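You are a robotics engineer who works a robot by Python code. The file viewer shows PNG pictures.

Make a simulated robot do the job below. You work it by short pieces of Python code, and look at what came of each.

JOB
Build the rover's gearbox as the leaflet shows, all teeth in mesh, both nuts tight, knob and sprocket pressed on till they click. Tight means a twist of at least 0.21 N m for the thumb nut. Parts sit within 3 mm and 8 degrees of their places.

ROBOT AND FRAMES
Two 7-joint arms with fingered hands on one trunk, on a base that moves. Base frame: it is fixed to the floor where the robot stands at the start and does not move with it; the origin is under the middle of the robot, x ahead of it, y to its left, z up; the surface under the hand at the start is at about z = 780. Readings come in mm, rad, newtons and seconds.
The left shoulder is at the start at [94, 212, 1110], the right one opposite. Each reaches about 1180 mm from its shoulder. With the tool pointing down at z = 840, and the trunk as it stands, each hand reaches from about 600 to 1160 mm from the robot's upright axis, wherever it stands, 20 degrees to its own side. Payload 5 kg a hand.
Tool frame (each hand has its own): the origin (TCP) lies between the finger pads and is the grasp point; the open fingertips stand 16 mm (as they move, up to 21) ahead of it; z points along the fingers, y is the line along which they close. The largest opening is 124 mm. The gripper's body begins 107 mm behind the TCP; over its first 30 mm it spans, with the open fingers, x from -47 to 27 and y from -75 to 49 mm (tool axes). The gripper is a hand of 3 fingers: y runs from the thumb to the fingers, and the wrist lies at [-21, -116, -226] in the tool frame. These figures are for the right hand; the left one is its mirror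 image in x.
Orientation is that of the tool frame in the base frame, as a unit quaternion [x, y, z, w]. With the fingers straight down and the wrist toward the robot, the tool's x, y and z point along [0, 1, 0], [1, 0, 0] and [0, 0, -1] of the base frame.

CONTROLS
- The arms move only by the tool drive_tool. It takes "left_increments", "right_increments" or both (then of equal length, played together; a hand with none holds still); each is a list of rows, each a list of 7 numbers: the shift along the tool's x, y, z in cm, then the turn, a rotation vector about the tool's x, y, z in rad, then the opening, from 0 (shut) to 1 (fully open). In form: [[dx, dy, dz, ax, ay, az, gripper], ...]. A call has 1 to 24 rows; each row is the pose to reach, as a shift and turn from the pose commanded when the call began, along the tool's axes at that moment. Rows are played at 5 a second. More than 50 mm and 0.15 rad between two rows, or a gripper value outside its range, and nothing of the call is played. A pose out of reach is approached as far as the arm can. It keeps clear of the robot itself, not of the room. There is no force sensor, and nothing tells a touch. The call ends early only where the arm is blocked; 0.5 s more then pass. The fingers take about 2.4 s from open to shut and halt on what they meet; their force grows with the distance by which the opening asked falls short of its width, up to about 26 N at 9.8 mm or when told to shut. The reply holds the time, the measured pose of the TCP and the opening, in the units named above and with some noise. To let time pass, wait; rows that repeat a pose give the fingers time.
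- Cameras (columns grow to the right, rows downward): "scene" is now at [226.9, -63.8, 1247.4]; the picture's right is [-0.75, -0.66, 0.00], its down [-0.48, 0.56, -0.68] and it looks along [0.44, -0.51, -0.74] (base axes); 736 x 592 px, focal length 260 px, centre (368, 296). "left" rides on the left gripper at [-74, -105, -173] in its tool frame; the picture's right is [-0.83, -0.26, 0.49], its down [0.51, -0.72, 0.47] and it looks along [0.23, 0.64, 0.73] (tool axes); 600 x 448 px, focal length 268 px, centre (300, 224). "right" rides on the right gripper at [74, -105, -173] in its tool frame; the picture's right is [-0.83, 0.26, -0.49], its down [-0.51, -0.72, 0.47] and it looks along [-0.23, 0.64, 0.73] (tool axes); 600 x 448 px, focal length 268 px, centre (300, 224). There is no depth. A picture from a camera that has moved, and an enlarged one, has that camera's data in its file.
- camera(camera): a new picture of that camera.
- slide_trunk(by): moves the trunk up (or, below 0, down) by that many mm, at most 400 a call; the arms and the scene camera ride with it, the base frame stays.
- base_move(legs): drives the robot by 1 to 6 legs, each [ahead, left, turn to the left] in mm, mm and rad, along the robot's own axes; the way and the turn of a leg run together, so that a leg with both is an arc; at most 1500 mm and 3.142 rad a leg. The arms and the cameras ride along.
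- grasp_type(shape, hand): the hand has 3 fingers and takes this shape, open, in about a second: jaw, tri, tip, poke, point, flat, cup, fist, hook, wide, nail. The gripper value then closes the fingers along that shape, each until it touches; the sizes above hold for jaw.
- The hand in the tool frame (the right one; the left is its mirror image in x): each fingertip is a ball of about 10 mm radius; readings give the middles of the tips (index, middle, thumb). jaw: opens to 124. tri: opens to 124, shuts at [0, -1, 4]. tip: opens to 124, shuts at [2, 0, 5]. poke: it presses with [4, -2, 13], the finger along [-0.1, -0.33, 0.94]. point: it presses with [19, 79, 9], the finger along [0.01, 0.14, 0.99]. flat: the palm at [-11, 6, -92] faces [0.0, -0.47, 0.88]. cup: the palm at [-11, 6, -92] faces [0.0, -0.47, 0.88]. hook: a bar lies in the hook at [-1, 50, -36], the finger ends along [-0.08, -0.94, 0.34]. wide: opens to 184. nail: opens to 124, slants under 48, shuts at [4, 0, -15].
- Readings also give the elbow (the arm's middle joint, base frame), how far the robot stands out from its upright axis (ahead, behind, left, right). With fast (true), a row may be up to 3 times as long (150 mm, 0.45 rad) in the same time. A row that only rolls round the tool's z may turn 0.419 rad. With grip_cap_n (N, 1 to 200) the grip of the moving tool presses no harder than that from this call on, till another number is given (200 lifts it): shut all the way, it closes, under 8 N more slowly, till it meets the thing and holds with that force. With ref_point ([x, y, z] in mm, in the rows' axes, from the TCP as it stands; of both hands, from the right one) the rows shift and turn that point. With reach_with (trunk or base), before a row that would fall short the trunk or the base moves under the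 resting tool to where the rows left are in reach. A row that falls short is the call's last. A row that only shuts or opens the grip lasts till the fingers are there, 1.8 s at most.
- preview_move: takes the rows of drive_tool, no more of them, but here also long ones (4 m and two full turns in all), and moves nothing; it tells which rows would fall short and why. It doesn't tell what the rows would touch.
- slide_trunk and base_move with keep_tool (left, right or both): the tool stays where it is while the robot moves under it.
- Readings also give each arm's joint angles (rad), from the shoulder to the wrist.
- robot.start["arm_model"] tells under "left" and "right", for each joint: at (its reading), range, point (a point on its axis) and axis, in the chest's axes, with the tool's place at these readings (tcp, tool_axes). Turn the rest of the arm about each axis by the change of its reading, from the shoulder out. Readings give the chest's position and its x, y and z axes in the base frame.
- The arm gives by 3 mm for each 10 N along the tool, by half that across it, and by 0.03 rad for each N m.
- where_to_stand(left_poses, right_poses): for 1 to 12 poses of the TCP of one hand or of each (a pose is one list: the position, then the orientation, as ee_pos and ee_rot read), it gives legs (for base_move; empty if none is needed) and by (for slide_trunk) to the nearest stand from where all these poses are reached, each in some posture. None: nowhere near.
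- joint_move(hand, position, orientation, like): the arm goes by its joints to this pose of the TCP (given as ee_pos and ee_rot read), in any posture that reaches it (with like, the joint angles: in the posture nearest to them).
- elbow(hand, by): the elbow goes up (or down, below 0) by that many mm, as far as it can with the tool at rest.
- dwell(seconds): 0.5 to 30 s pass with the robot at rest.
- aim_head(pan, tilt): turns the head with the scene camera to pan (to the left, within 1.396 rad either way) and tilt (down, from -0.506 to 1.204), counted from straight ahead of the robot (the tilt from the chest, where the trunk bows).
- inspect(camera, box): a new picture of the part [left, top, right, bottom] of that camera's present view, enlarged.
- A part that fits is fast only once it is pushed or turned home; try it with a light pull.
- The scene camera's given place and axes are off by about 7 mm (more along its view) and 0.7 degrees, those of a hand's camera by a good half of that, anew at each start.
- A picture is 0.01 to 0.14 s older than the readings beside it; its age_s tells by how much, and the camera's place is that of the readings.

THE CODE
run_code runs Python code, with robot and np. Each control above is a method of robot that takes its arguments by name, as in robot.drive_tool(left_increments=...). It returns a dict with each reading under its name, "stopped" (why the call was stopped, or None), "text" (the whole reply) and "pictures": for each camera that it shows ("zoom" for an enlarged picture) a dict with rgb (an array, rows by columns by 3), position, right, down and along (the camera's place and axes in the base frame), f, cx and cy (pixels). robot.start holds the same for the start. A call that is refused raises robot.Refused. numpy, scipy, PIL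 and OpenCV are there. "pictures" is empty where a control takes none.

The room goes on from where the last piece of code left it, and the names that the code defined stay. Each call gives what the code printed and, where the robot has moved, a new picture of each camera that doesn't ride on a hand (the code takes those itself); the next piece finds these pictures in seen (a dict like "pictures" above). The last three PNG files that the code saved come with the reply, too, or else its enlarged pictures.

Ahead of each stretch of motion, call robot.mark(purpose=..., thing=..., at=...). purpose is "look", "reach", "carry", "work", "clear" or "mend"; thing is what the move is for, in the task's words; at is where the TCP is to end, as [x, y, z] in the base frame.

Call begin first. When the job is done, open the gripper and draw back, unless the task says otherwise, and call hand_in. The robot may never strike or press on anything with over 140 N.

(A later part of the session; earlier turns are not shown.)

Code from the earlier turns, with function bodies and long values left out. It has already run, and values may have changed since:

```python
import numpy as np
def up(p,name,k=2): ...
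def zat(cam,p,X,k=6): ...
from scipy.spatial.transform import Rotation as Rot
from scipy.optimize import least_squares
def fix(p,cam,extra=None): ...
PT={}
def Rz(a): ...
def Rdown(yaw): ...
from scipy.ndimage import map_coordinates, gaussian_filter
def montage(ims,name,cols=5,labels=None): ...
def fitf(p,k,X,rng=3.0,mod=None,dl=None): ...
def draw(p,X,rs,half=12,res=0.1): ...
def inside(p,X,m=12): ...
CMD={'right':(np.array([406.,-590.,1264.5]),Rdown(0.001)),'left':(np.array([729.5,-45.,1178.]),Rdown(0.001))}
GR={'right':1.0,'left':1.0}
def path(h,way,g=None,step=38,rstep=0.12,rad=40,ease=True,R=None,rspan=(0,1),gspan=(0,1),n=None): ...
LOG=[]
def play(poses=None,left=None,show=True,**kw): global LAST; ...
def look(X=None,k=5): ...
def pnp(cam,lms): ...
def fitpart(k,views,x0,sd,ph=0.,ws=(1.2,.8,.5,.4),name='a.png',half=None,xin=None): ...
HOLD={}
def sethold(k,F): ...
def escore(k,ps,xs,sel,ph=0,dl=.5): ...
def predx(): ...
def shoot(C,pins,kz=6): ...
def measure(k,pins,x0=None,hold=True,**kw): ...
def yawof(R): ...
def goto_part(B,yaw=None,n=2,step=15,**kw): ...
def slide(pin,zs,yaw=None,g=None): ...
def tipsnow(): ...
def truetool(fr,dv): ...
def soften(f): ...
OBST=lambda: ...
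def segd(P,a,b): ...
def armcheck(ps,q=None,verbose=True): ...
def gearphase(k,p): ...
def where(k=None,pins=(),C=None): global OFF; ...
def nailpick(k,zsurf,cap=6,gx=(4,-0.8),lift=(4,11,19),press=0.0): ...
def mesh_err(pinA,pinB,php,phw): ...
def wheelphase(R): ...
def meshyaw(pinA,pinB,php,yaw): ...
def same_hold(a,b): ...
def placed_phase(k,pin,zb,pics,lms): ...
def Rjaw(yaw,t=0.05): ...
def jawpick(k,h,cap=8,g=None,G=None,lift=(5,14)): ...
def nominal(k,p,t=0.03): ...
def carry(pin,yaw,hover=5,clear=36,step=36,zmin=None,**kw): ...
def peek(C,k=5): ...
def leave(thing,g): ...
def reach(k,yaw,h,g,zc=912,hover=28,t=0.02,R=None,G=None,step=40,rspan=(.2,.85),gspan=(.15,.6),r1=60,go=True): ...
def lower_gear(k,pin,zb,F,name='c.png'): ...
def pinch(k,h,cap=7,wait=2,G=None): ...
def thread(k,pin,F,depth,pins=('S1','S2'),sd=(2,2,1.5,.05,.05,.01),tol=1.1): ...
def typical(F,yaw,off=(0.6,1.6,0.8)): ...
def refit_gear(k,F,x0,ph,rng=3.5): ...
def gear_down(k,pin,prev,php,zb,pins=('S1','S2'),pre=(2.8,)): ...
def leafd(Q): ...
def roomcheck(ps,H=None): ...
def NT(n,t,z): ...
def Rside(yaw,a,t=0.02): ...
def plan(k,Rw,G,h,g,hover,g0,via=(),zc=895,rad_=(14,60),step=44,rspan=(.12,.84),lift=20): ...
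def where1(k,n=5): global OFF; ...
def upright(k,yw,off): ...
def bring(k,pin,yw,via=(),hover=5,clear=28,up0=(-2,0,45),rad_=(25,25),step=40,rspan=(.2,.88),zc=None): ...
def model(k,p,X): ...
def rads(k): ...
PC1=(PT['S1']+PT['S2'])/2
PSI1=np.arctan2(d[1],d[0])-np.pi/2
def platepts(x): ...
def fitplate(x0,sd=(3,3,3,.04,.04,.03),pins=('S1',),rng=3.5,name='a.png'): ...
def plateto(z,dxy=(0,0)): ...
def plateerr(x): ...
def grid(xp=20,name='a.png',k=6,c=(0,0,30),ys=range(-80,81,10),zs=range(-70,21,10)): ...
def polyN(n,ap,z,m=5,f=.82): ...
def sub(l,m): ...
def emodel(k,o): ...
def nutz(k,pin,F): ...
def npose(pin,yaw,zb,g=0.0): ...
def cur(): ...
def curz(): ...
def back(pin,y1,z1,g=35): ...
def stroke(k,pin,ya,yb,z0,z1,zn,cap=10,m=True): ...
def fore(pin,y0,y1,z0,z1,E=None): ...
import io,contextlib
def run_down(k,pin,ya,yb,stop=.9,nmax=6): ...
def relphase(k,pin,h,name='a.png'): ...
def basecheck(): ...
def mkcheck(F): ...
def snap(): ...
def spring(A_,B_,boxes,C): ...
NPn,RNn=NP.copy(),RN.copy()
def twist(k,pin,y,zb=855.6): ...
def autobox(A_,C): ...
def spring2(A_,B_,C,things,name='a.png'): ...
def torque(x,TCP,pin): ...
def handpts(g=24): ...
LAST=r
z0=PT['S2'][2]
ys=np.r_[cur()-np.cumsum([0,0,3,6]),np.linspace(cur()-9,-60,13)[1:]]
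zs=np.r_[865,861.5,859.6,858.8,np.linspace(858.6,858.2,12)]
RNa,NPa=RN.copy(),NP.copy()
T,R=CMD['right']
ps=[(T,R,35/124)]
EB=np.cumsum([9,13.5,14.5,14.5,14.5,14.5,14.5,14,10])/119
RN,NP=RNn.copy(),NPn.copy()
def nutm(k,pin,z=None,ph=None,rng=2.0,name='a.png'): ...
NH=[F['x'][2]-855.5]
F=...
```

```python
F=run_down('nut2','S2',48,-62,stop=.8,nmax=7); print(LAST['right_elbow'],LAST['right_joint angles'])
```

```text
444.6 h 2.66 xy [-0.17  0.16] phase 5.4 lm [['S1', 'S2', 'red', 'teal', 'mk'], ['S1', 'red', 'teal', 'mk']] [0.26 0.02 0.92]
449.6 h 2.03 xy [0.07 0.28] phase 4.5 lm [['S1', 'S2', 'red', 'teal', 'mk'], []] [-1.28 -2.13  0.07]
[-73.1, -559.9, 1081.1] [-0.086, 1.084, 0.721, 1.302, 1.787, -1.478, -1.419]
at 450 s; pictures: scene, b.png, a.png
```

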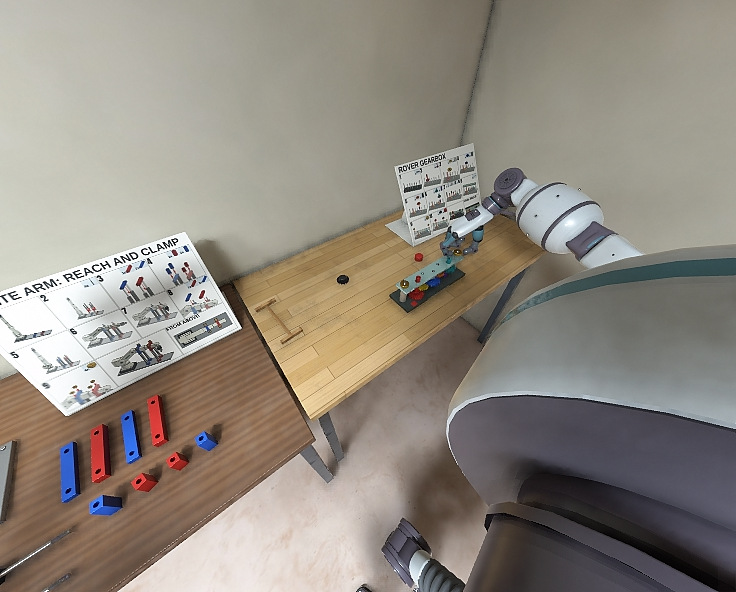

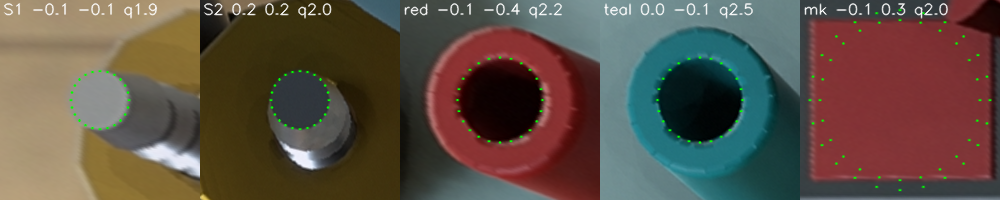

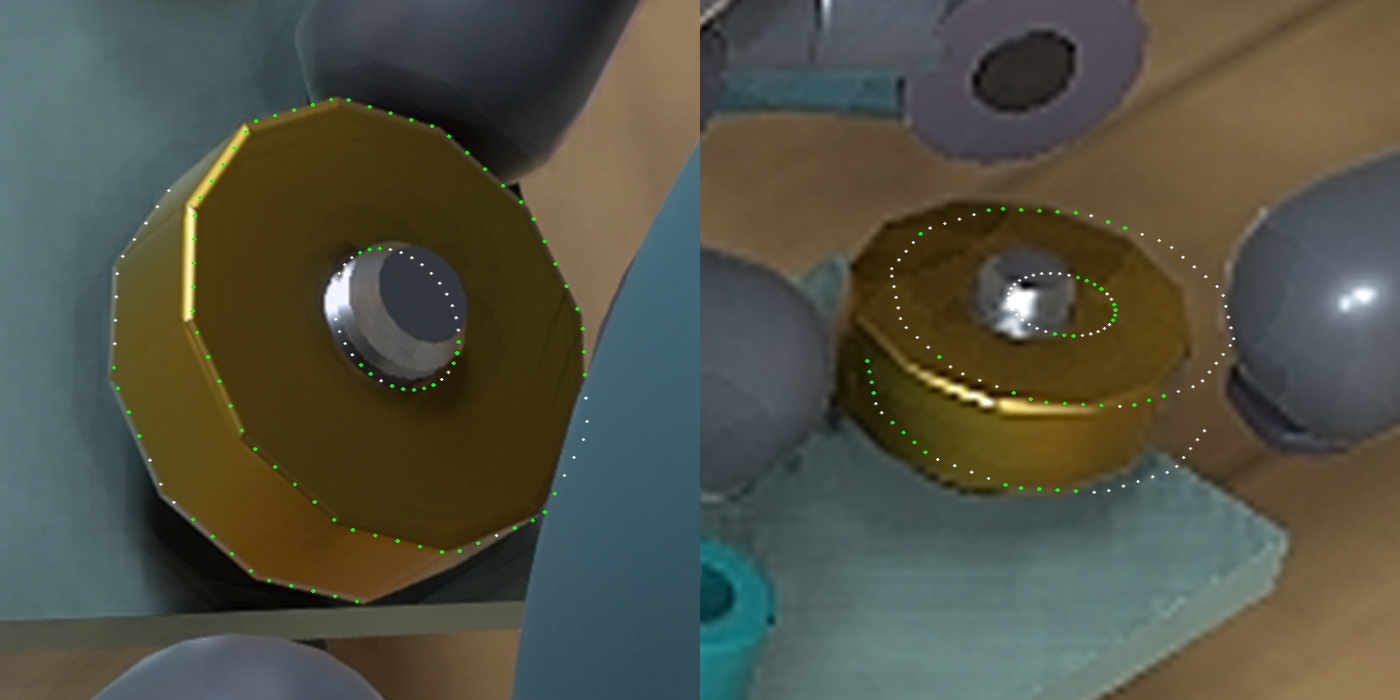

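```python
BASEK=['A1','A2','A3','A4','A5','S1','S2','cFL','cFR','cNL','cNR','m1','m2','m3','m4','mk','red','teal']
PT00={k:PT[k].copy() for k in BASEK}
def rebase(ks=('S1','red','teal','mk','S2'),rng=7.,apply=True):
    global PC1,PSI1
    full=robot.camera(camera='scene')['pictures']['scene']; A=[];B=[];ims=[];lab=[]; pics=[]
    for k in ks:
        z=next((c for c in pics if inside(fix(c,'scene'),PT[k],20)),None)
        if z is None: z=zat('scene',fix(full,'scene'),PT[k]); pics.append(z)
        p=fix(z,'scene'); Y,q=fitf(p,k,PT[k],rng); ims.append(draw(p,Y,rads(k),12,.1)); lab.append('%s %.1f %.1f q%.1f'%(k,*(Y-PT[k])[:2],q)); A.append(PT[k][:2]); B.append(Y[:2])
    A=np.array(A); B=np.array(B); c=PC1[:2]
    def tr(y,P): return (P-c)@Rz(y[2])[:2,:2].T+c+y[:2]
    s=least_squares(lambda y:(tr(y,A)-B).ravel()/.3,np.r_[np.median(B-A,0),0],loss='cauchy',x_scale=[1,1,.01]); montage(ims,'b.png',7,lab)
    print('base moved',s.x[:2].round(2),'turned',round(np.degrees(s.x[2]),2),'res',np.linalg.norm(tr(s.x,A)-B,axis=1).round(2))
    if apply:
        for k in BASEK: PT[k]=np.r_[tr(s.x,PT[k][:2]),PT[k][2]]
        PC1=(PT['S1']+PT['S2'])/2; PSI1+=s.x[2]
    return s.x
y=rebase(apply=False); look(np.r_[PT['S2'][:2]+[0,40],866],3)
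for t,(p,R),e,er in LOG[-4:]: print(t,p.round(1),e.round(1))
```

```text
base moved [0.57 3.36] turned 0.06 res [0.08 0.34 1.84 0.21 3.96]
433.7 [ 349.6 -724.2  851.4] [-0.4  2.3  1.1]
439.0 [ 349.6 -724.2  851.1] [-0.5  2.2  1.7]
444.6 [ 349.6 -724.2  850.8] [0.3 1.2 0.7]
449.6 [ 349.6 -724.2  850.5] [-0.   1.4  1.1]
at 450 s; pictures: a.png, b.png, c.png
```

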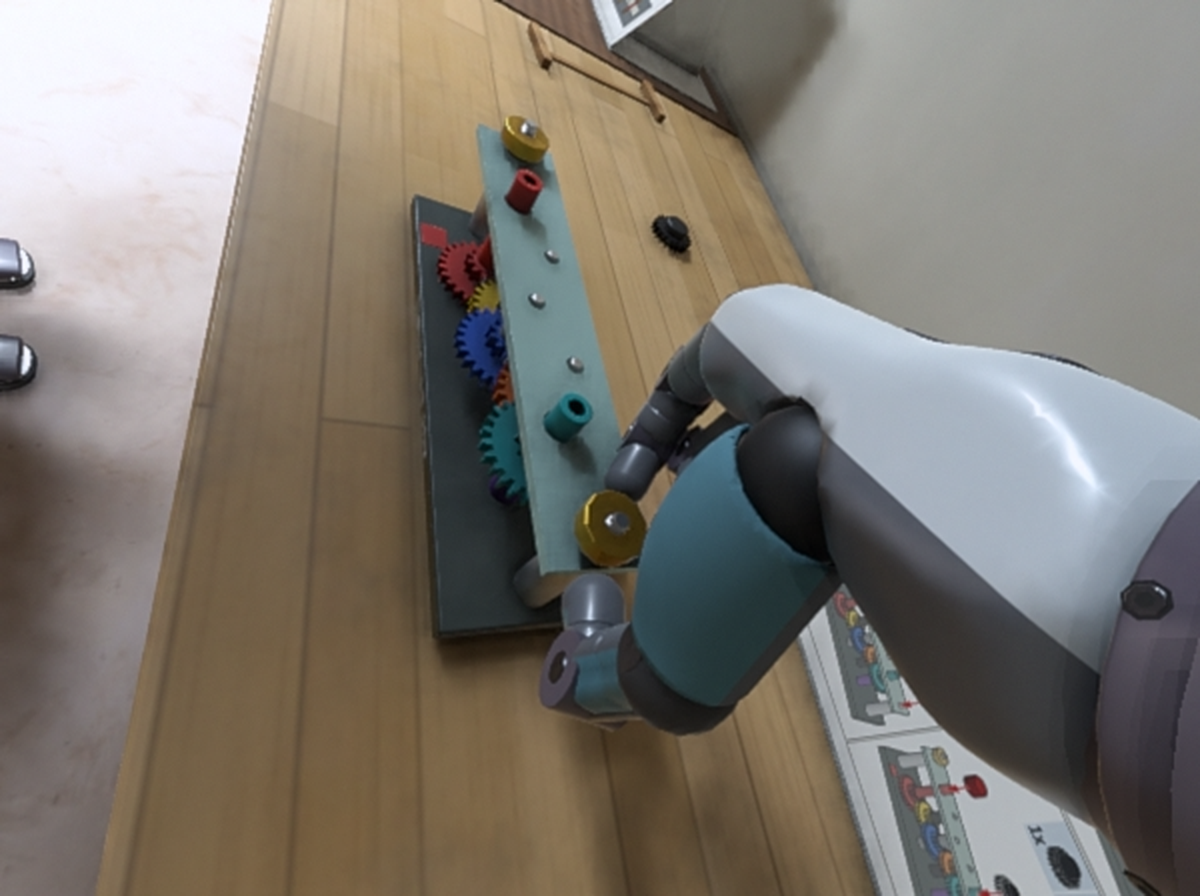

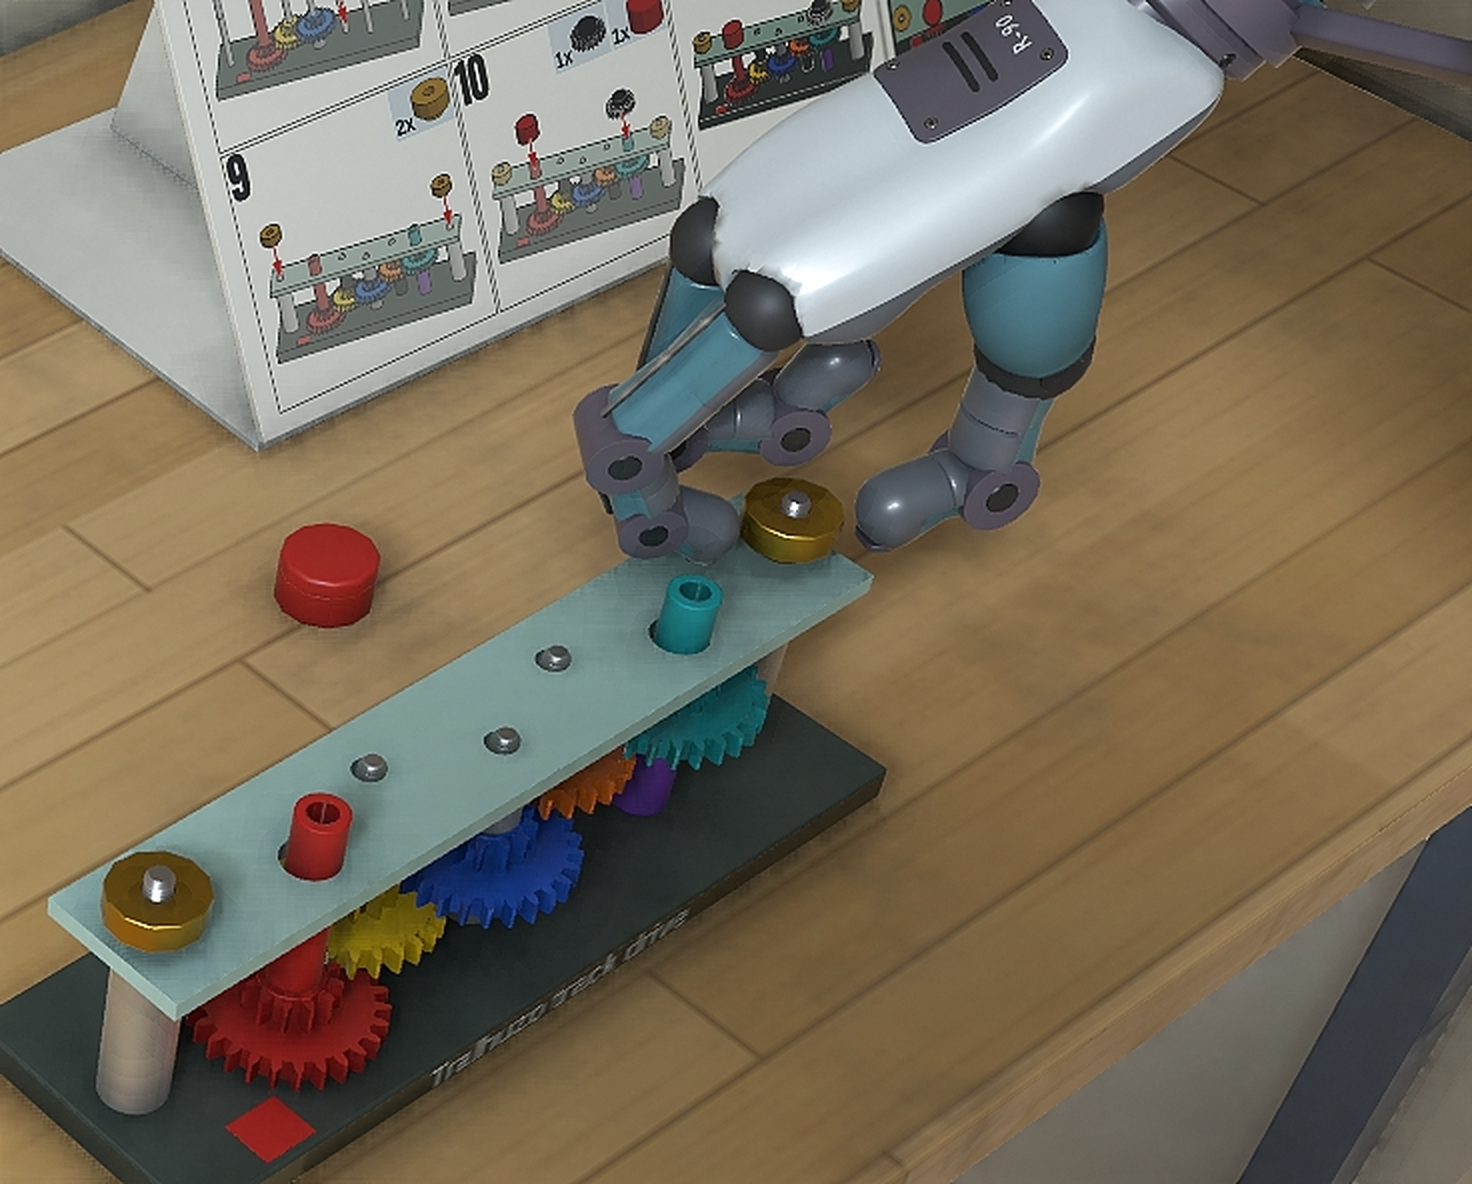

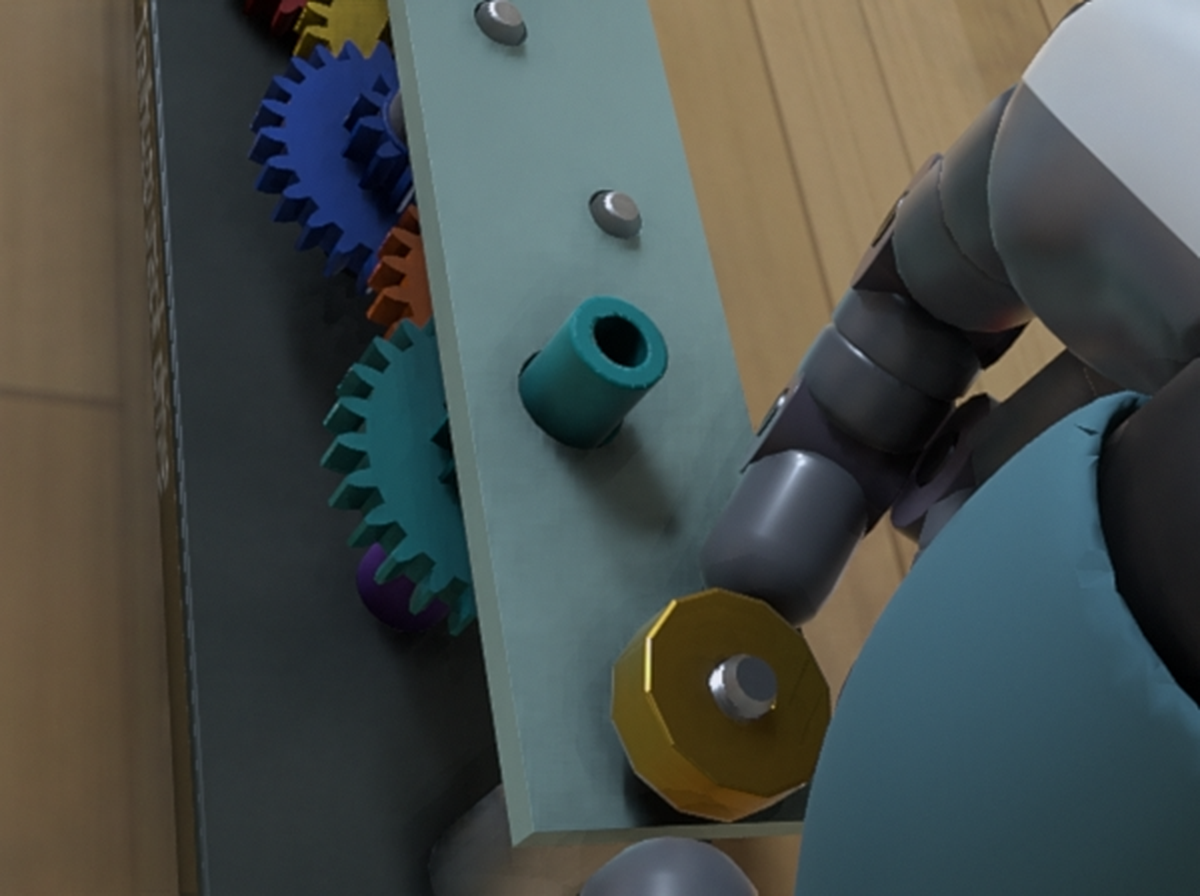

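```python
y=rebase(rng=5.); y=rebase(rng=1.2)
OW=np.array([.4,1.2,1.1])
F=nutm('nut2','S2',z=857.8,ph=0); NH[-1]=F['x'][2]-855.5
zs_=zat('scene',fix(F['pics'][3],'scene'),PT['S1']); p=fix(zs_,'scene'); p['sm']=gaussian_filter(p['rgb'].astype(np.float32),(.8,.8,0))
A=np.radians(np.arange(0,30,1.)); s=escore('nut1',(p,),np.c_[np.tile(np.r_[PT['S1'][:2],855.7,0,0],(len(A),1)),A],lambda P:np.hypot(P[:,0],P[:,1])>10,dl=.35); print('nut1 phase',np.degrees(A[s.argmax()]),(s/s.mean()).round(2))
```

```text
base moved [1.74 3.2 ] turned 0.7 res [0.14 0.06 0.98 0.11 0.47]
base moved [-0.04  0.02] turned -0.01 res [0.08 0.04 0.93 0.12 0.34]
lm 5 4 dv [ 0.098 -0.678  0.005  0.001  0.    -0.002]
nut2 pos [ 348.37 -717.66  857.74] tilt deg [0.84 0.81] phase [ 4.5 -0. ] sd [0.16 0.13 0.18] [0.28 0.28] n [82, 88]
in tool [ 5.29  4.15 -7.14] axis [-0.02   0.019 -1.   ]
NUT off [ -0.12   0.09 -17.08] over plate 2.24 in true tool [ 5.76  3.13 -6.08] true-cmd [1.04 0.43 1.09]
nut1 phase 11.0 [0.86 0.9  0.96 0.96 0.98 1.   1.04 1.04 1.04 1.01 1.08 1.2  1.19 1.14 1.11 1.07 1.06 1.05 1.03 1.02 0.94 0.92 0.87 0.87 0.98 0.93 0.93 0.95 0.94 0.93]
at 450 s; pictures: b.png, a.png
```

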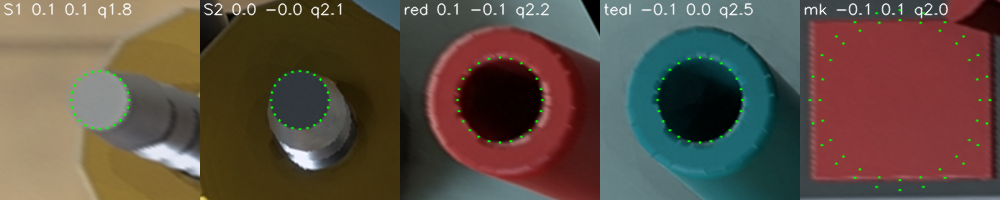

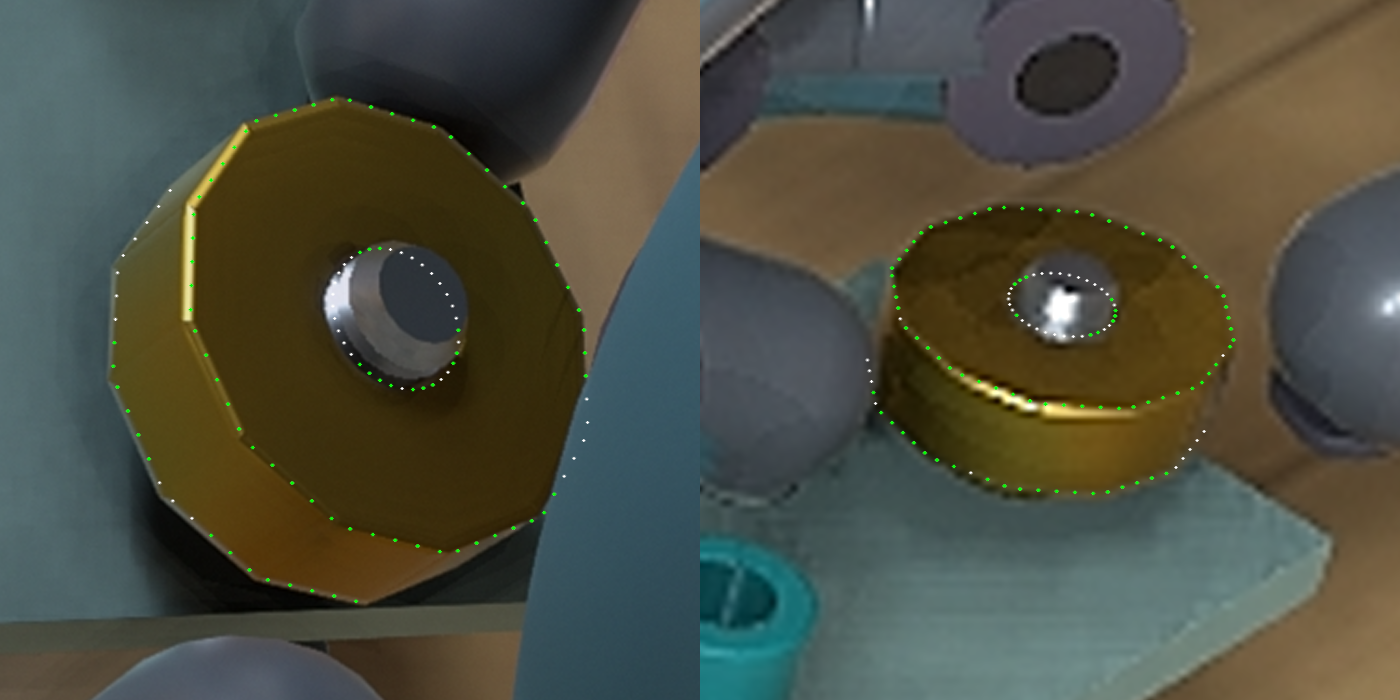

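```python
def run_down(k,pin,ya,yb,stop=.8,nmax=6,z=857.9,pre=False):
    for i in range(nmax):
        if NH[-1]<stop: break
        ps=([npose(pin,ya,z,35/124)] if pre and i==0 else [])+fore(pin,ya,yb,z,z-.4)
        sv=CMD['right']; CMD['right']=ps[-1][:2]; bk=back(pin,ya,z); CMD['right']=sv
        play(ps+bk,grip_cap_n=10,show=False)
        with contextlib.redirect_stdout(io.StringIO()) as f: F=nutm(k,pin,z=855.5+NH[-1]-.4,ph=0,rng=1.4); NH.append(F['x'][2]-855.5)
        off=np.array([float(v) for v in f.getvalue().split('true-cmd')[-1].strip(' []\n').split()])
        print(LAST['time_s'],'h',round(NH[-1],2),'xy',(F['x'][:2]-PT[pin][:2]).round(2),'phase',np.degrees(F['x'][5]).round(1),'lm',[[o[0] for o in l] for l in F['lms']],off)
        if NH[-1]>NH[-2]+.1 or 'mk' not in [o[0] for o in F['lms'][1]] or np.abs(off-OW)[:2].max()>1.5: break
    return F
F=run_down('nut2','S2',48,-62,pre=True,nmax=4)
```

```text
455.1 h 1.83 xy [-0.02  0.12] phase 2.1 lm [['S1', 'S2', 'red', 'teal', 'mk'], ['S1', 'red', 'teal', 'mk']] [ 0.51 -0.51  1.84]
at 455 s; pictures: scene, b.png, a.png
```

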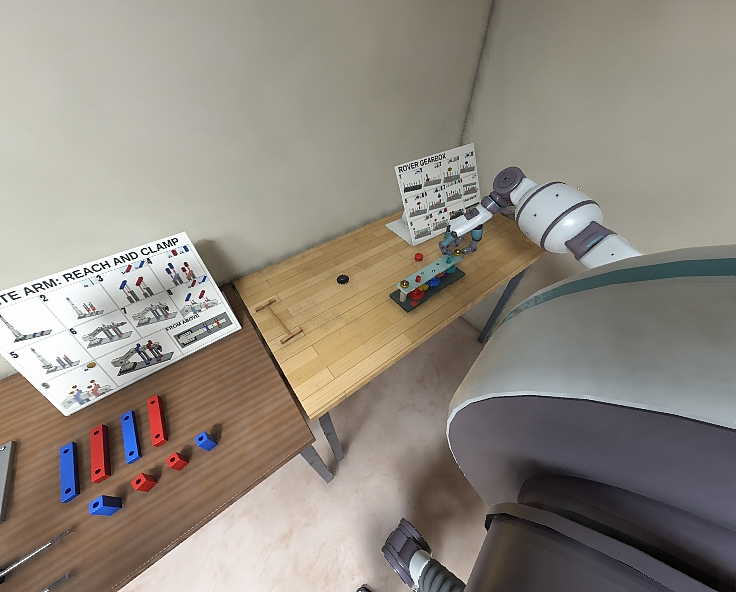

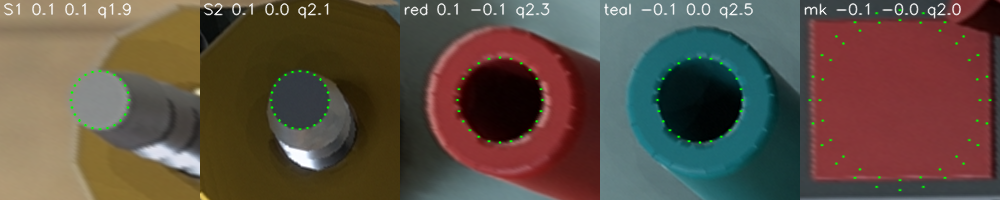

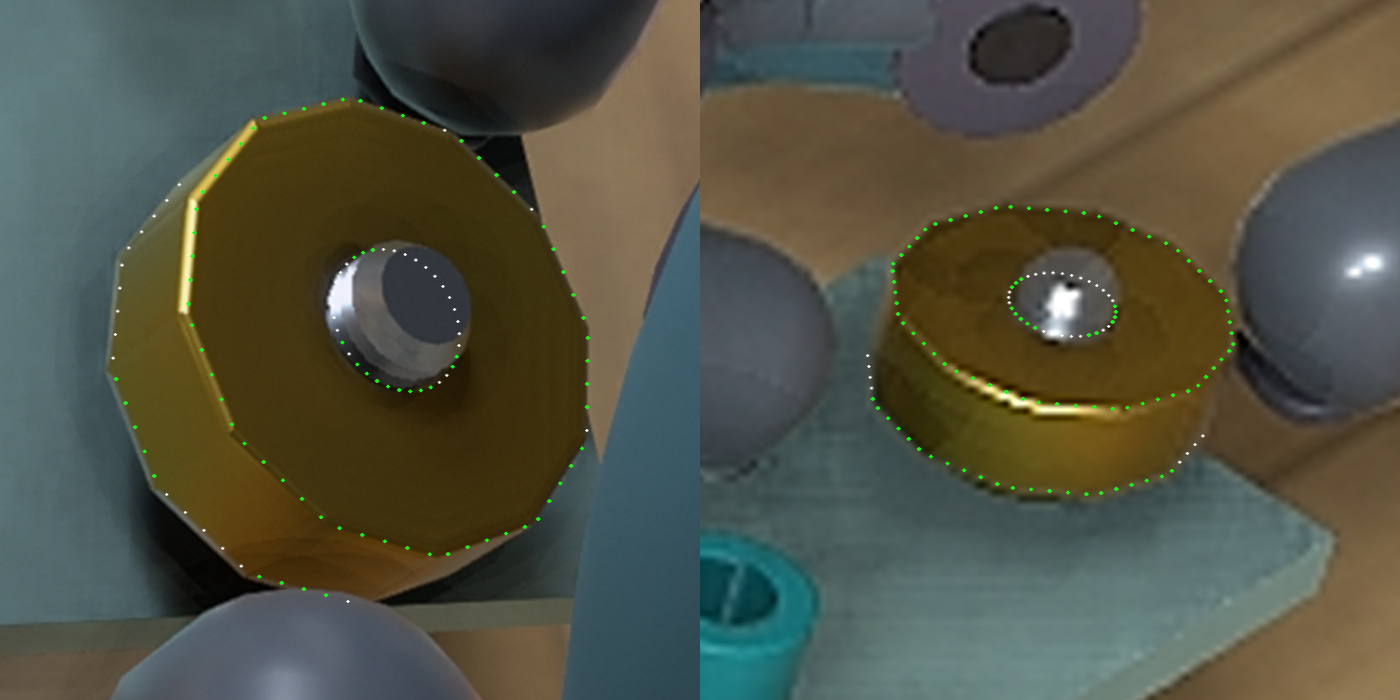

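```python
OW=np.array([.5,.5,1.4])
robot.mark(purpose="work",thing="thumb nut",at=[float(v) for v in npose('S2',48,857.9)[0]])
F=run_down('nut2','S2',48,-62,stop=.8,nmax=4)
```

```text
460.4 h 1.51 xy [-0.11  0.12] phase 16.3 lm [['S1', 'S2', 'red', 'teal', 'mk'], ['S1', 'red', 'teal', 'mk']] [1.12 0.31 1.88]
466.0 h 1.07 xy [-0.01  0.11] phase -2.4 lm [['S1', 'S2', 'red', 'teal', 'mk'], ['S1', 'red', 'teal', 'mk']] [0.65 0.21 2.09]
471.3 h 0.8 xy [-0.11  0.13] phase -12.3 lm [['S1', 'S2', 'red', 'teal', 'mk'], ['S1', 'red', 'teal', 'mk']] [ 1.05 -0.16  1.08]
476.6 h 0.37 xy [-0.03  0.09] phase 0.7 lm [['S1', 'S2', 'red', 'teal', 'mk'], ['S1', 'red', 'teal', 'mk']] [0.99 0.45 1.62]
at 477 s; pictures: scene, b.png, a.png
```

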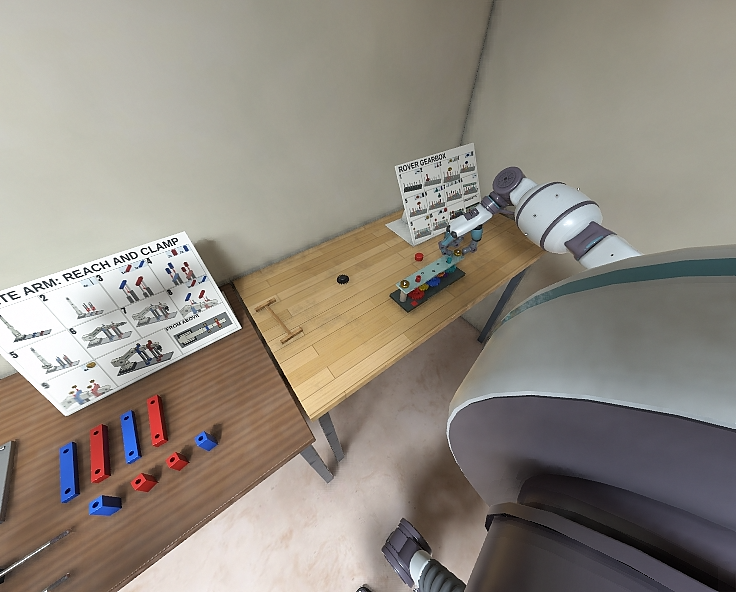

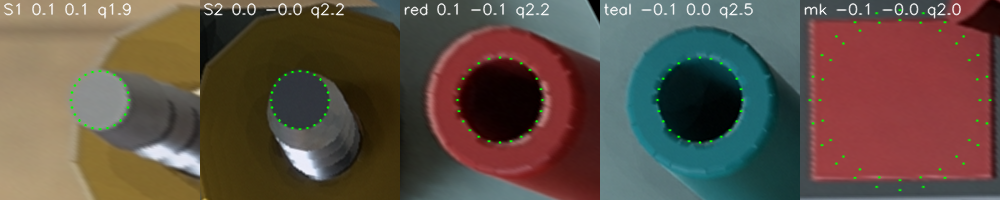

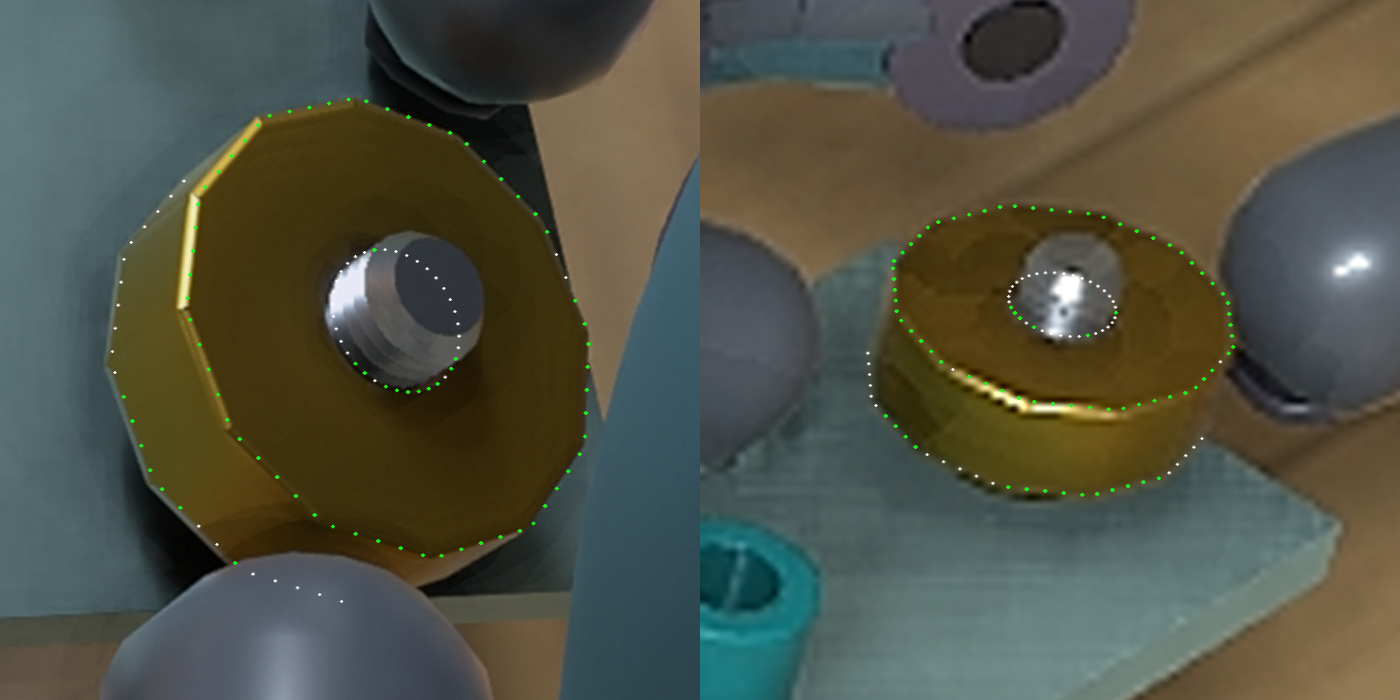

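```python
OW=np.array([.8,.5,1.4])
ps=[npose('S2',48,857.9)]+[npose('S2',y,z) for y,z in ((43,857.9),(32,857.9),(18,857.8),(4,857.3),(-7,856.6),(-12,856.1))]
play(ps,grip_cap_n=10,show=False)
F=relphase('nut2','S2',.2); mkcheck(F); nutz('nut2','S2',F)
```

```text
t 479.6 hand yaw -11.7 nut phase 8.0 (fit 8.0) in hand 19.7 h 0.38 xy [-0.17  0.17] tool [ 4.8 -1.2 -2.6] open 19.6 contrast 1.47 [['S2', 'red', 'teal'], ['S1', 'red', 'teal', 'mk']]
   mark moved [0.11 0.16] q 2.24 tips [[5.9, 17.4, -14.3], [-13.4, -2.8, -71.0], [0.4, -21.8, -17.5]]
NUT off [ -0.17   0.17 -18.94] over plate 0.38 in true tool [ 4.83 -1.2  -2.59] true-cmd [0.65 1.17 2.87]
at 480 s; pictures: scene, b.png, a.png
```

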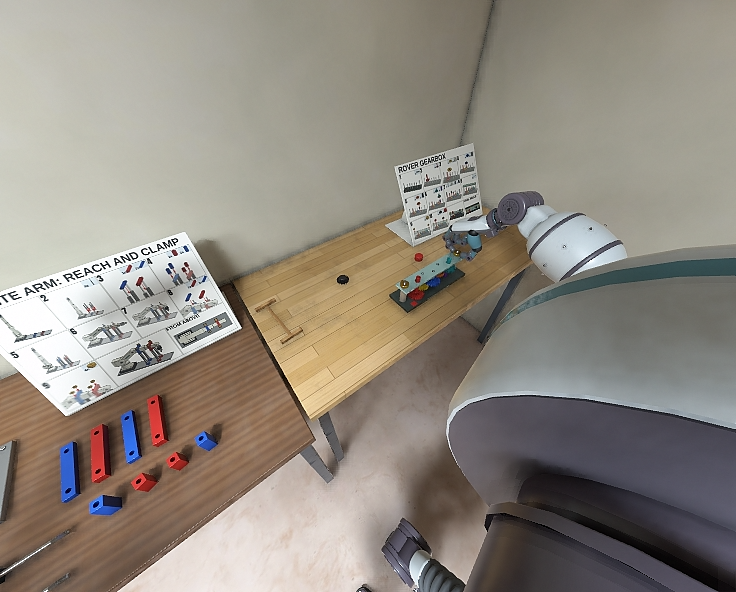

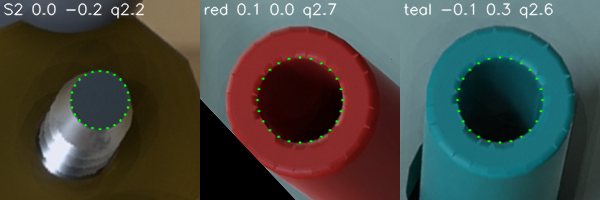

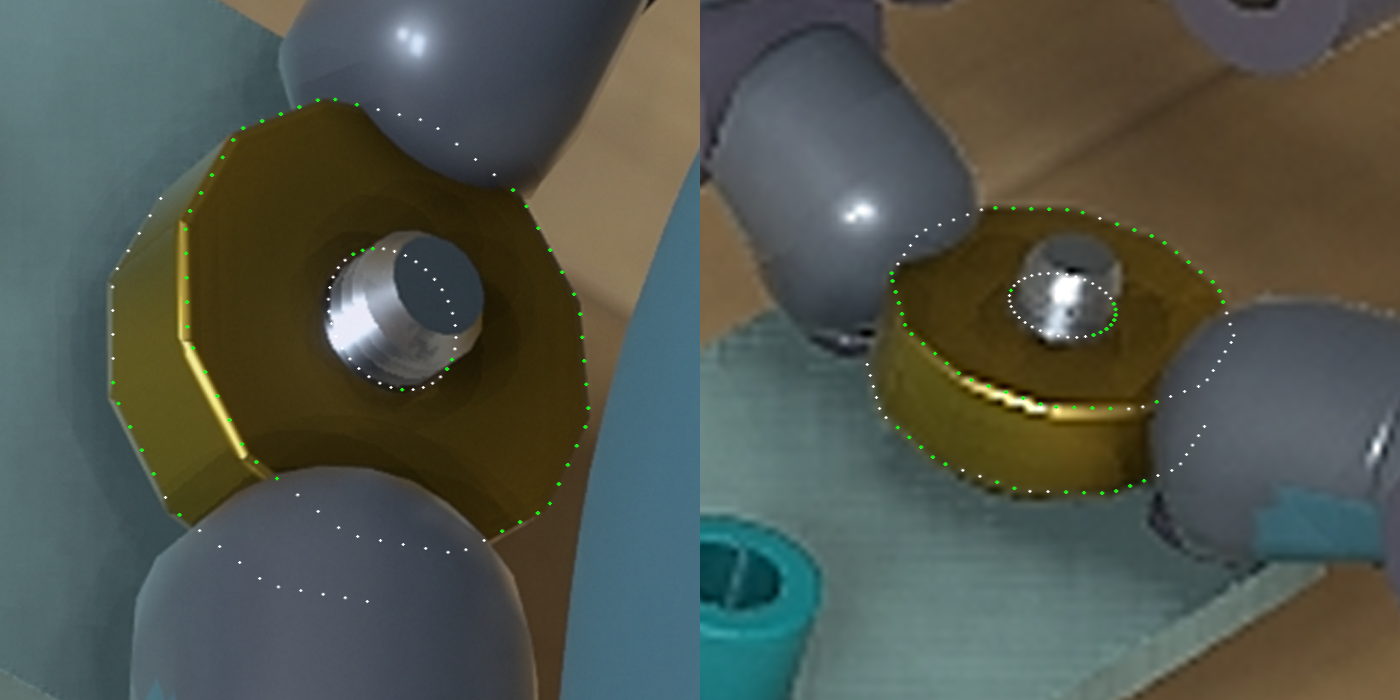

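```python
play([npose('S2',-12,855.9)]+[npose('S2',y,855.7) for y in (-19,-30,-37)],grip_cap_n=200,show=False)
F=relphase('nut2','S2',.2); mkcheck(F); nutz('nut2','S2',F)
```

```text
t 480.8 hand yaw -36.7 nut phase 18.5 (fit 17.1) in hand 25.2 h -0.01 xy [-0.08 -0.07] tool [ 4.4 -1.7 -3.2] open 18.0 contrast 1.60 [['S2', 'teal'], ['S1', 'red', 'teal', 'mk']]
   mark moved [0.09 0.21] q 2.23 tips [[5.9, 17.4, -14.3], [-13.4, -2.8, -71.0], [0.3, -21.8, -16.9]]
NUT off [ -0.08  -0.07 -19.33] over plate -0.01 in true tool [ 4.38 -1.74 -3.16] true-cmd [1.65 0.91 2.32]
at 481 s; pictures: scene, b.png, a.png
```

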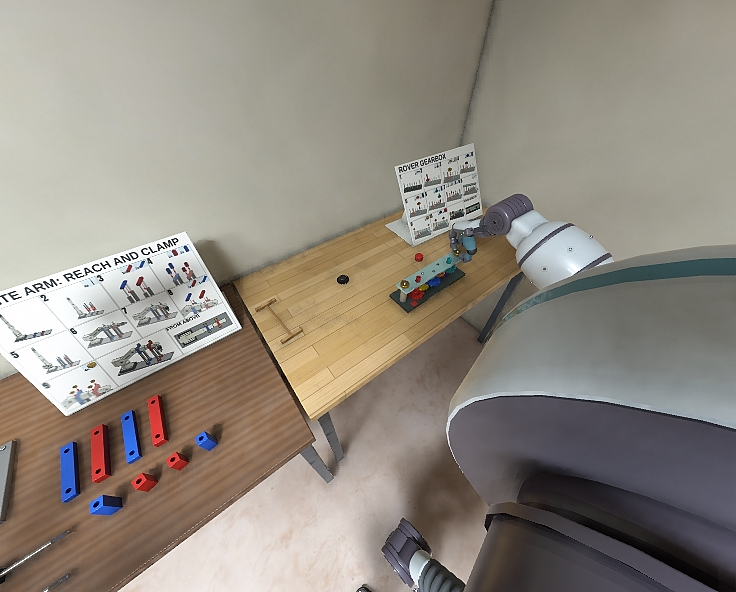

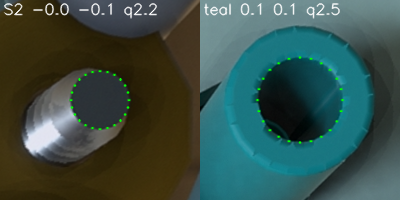

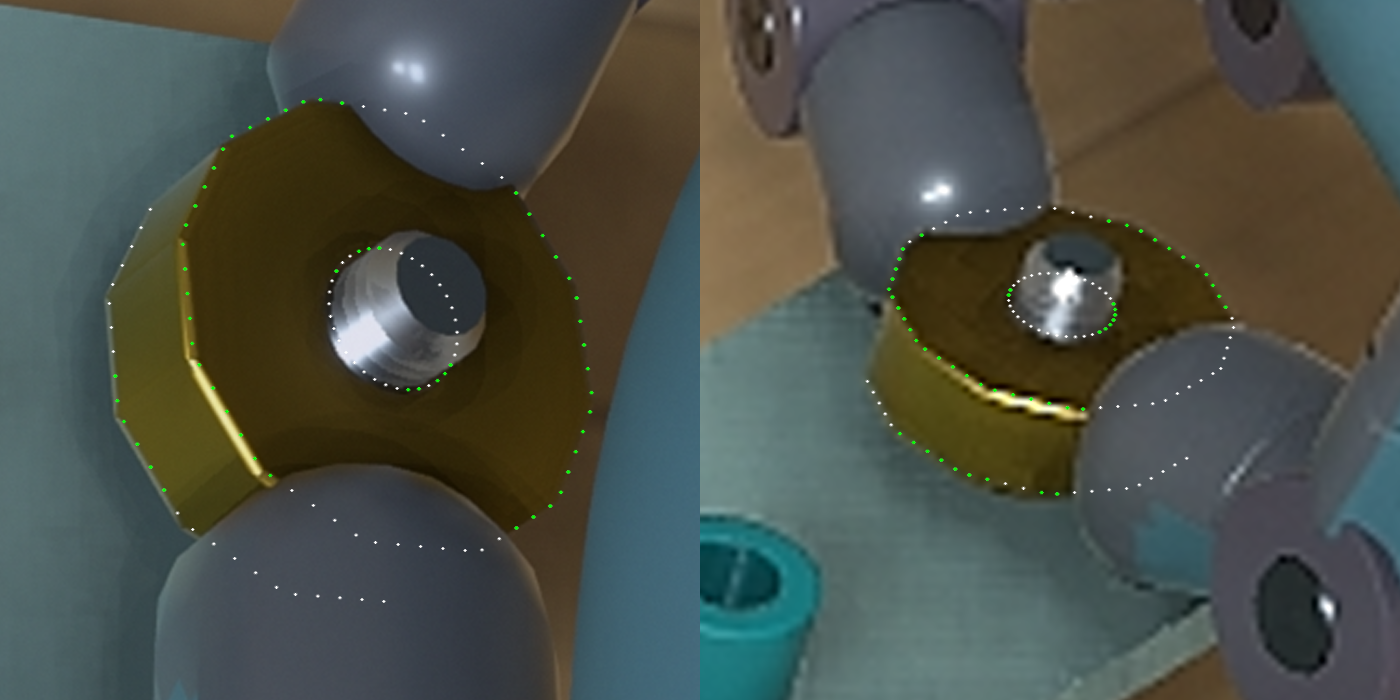

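```python
play([npose('S2',y,855.7) for y in (-44,-54,-60)],grip_cap_n=200,show=False)
F=relphase('nut2','S2',.1); mkcheck(F); nutz('nut2','S2',F)
```

```text
t 481.9 hand yaw -60.0 nut phase 3.5 (fit 3.2) in hand 3.5 h 0.20 xy [-0.17  0.06] tool [ 9.3 -1.1 -3.2] open 17.2 contrast 1.62 [['S2', 'teal'], ['S1', 'red', 'teal', 'mk']]
   mark moved [0.02 0.  ] q 2.25 tips [[5.9, 17.4, -14.3], [-13.4, -2.8, -71.0], [1.9, -20.2, -16.8]]
NUT off [ -0.17   0.06 -19.12] over plate 0.2 in true tool [ 9.33 -1.07 -3.18] true-cmd [-2.96 -1.21  2.4 ]
at 482 s; pictures: scene, b.png, a.png
```

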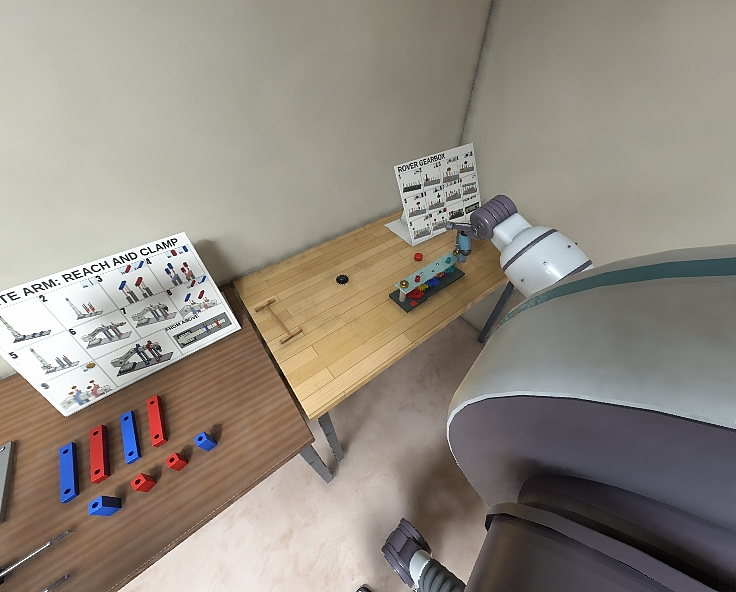

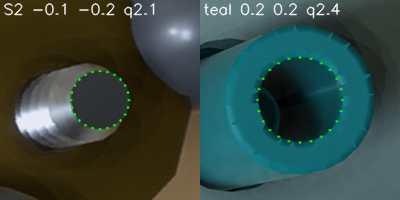

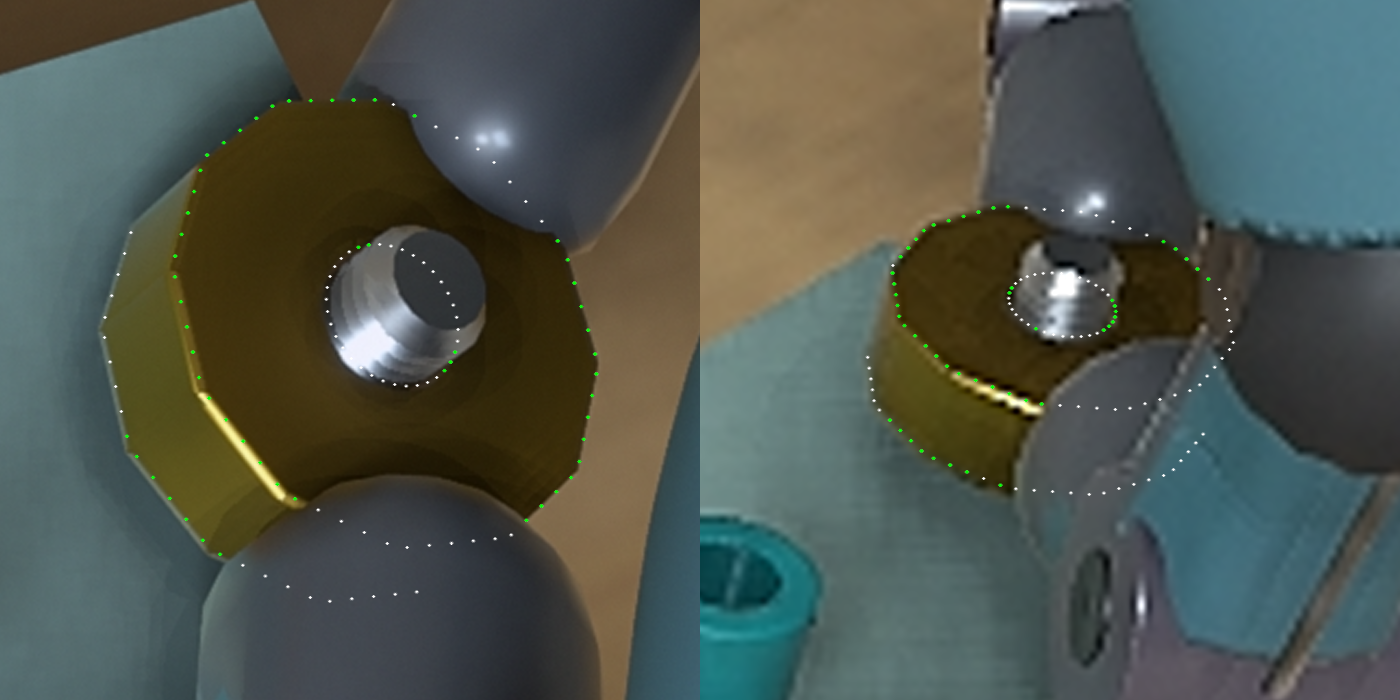

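```python
print(LOG[-1][2].round(1),LOG[-1][3].round(4))
NPj=np.array([-3.4,0.3,15.4]); RNj=Rdown(0).T@Rjaw(0,0.04)
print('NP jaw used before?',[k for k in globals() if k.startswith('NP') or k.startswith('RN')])
T,R=CMD['right']
sv=(NP,RN); NP,RN=NPj,RNj; Tj,Rj,_=npose('S2',12,855.6); Tm,Rm,_=npose('S2',-24,855.6+36); NP,RN=sv
robot.mark(purpose="reach",thing="thumb nut",at=[float(v) for v in Tj])
ps=[(T,R,35/124)]; GR['right']=35/124
ps+=path('right',[Tm],R=Rm,rstep=.145,rspan=(.1,1))
print(len(ps),Tm.round(1),Tj.round(1))
play(ps,grip_cap_n=200)
r=robot.grasp_type(shape='jaw',hand='right'); GR['right']=1.0; print(r['stopped'],r['right_fingertips'])
NP,RN=NPj,RNj
ps=path('right',[Tj+[0,0,5]],R=Rj,g=36/124,rstep=.12,n=9,rspan=(0,.8),gspan=(0,.9))
play(ps)
F=relphase('nut2','S2',.1); nutz('nut2','S2',F)
```

```text
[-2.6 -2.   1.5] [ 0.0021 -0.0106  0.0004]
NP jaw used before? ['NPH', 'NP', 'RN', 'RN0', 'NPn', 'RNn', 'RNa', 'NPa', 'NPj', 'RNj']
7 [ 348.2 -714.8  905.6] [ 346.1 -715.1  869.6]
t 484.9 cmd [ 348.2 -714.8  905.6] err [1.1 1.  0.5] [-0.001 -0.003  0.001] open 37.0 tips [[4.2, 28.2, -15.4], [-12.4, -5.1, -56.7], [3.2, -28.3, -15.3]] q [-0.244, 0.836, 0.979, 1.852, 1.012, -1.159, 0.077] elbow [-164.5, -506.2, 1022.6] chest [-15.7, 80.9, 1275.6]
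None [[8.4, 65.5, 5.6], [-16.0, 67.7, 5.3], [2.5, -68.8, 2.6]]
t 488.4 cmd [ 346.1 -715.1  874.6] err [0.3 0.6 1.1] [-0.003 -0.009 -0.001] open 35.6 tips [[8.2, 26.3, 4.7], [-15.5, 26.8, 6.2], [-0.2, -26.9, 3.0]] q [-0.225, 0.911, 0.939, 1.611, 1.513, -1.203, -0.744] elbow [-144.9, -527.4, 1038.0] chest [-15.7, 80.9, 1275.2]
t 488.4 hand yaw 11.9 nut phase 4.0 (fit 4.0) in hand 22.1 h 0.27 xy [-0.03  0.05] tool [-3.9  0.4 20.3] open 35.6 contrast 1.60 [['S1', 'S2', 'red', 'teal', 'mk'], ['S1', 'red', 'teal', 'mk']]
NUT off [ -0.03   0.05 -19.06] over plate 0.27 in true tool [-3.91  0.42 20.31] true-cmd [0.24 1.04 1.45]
at 488 s; pictures: scene, b.png, a.png
```

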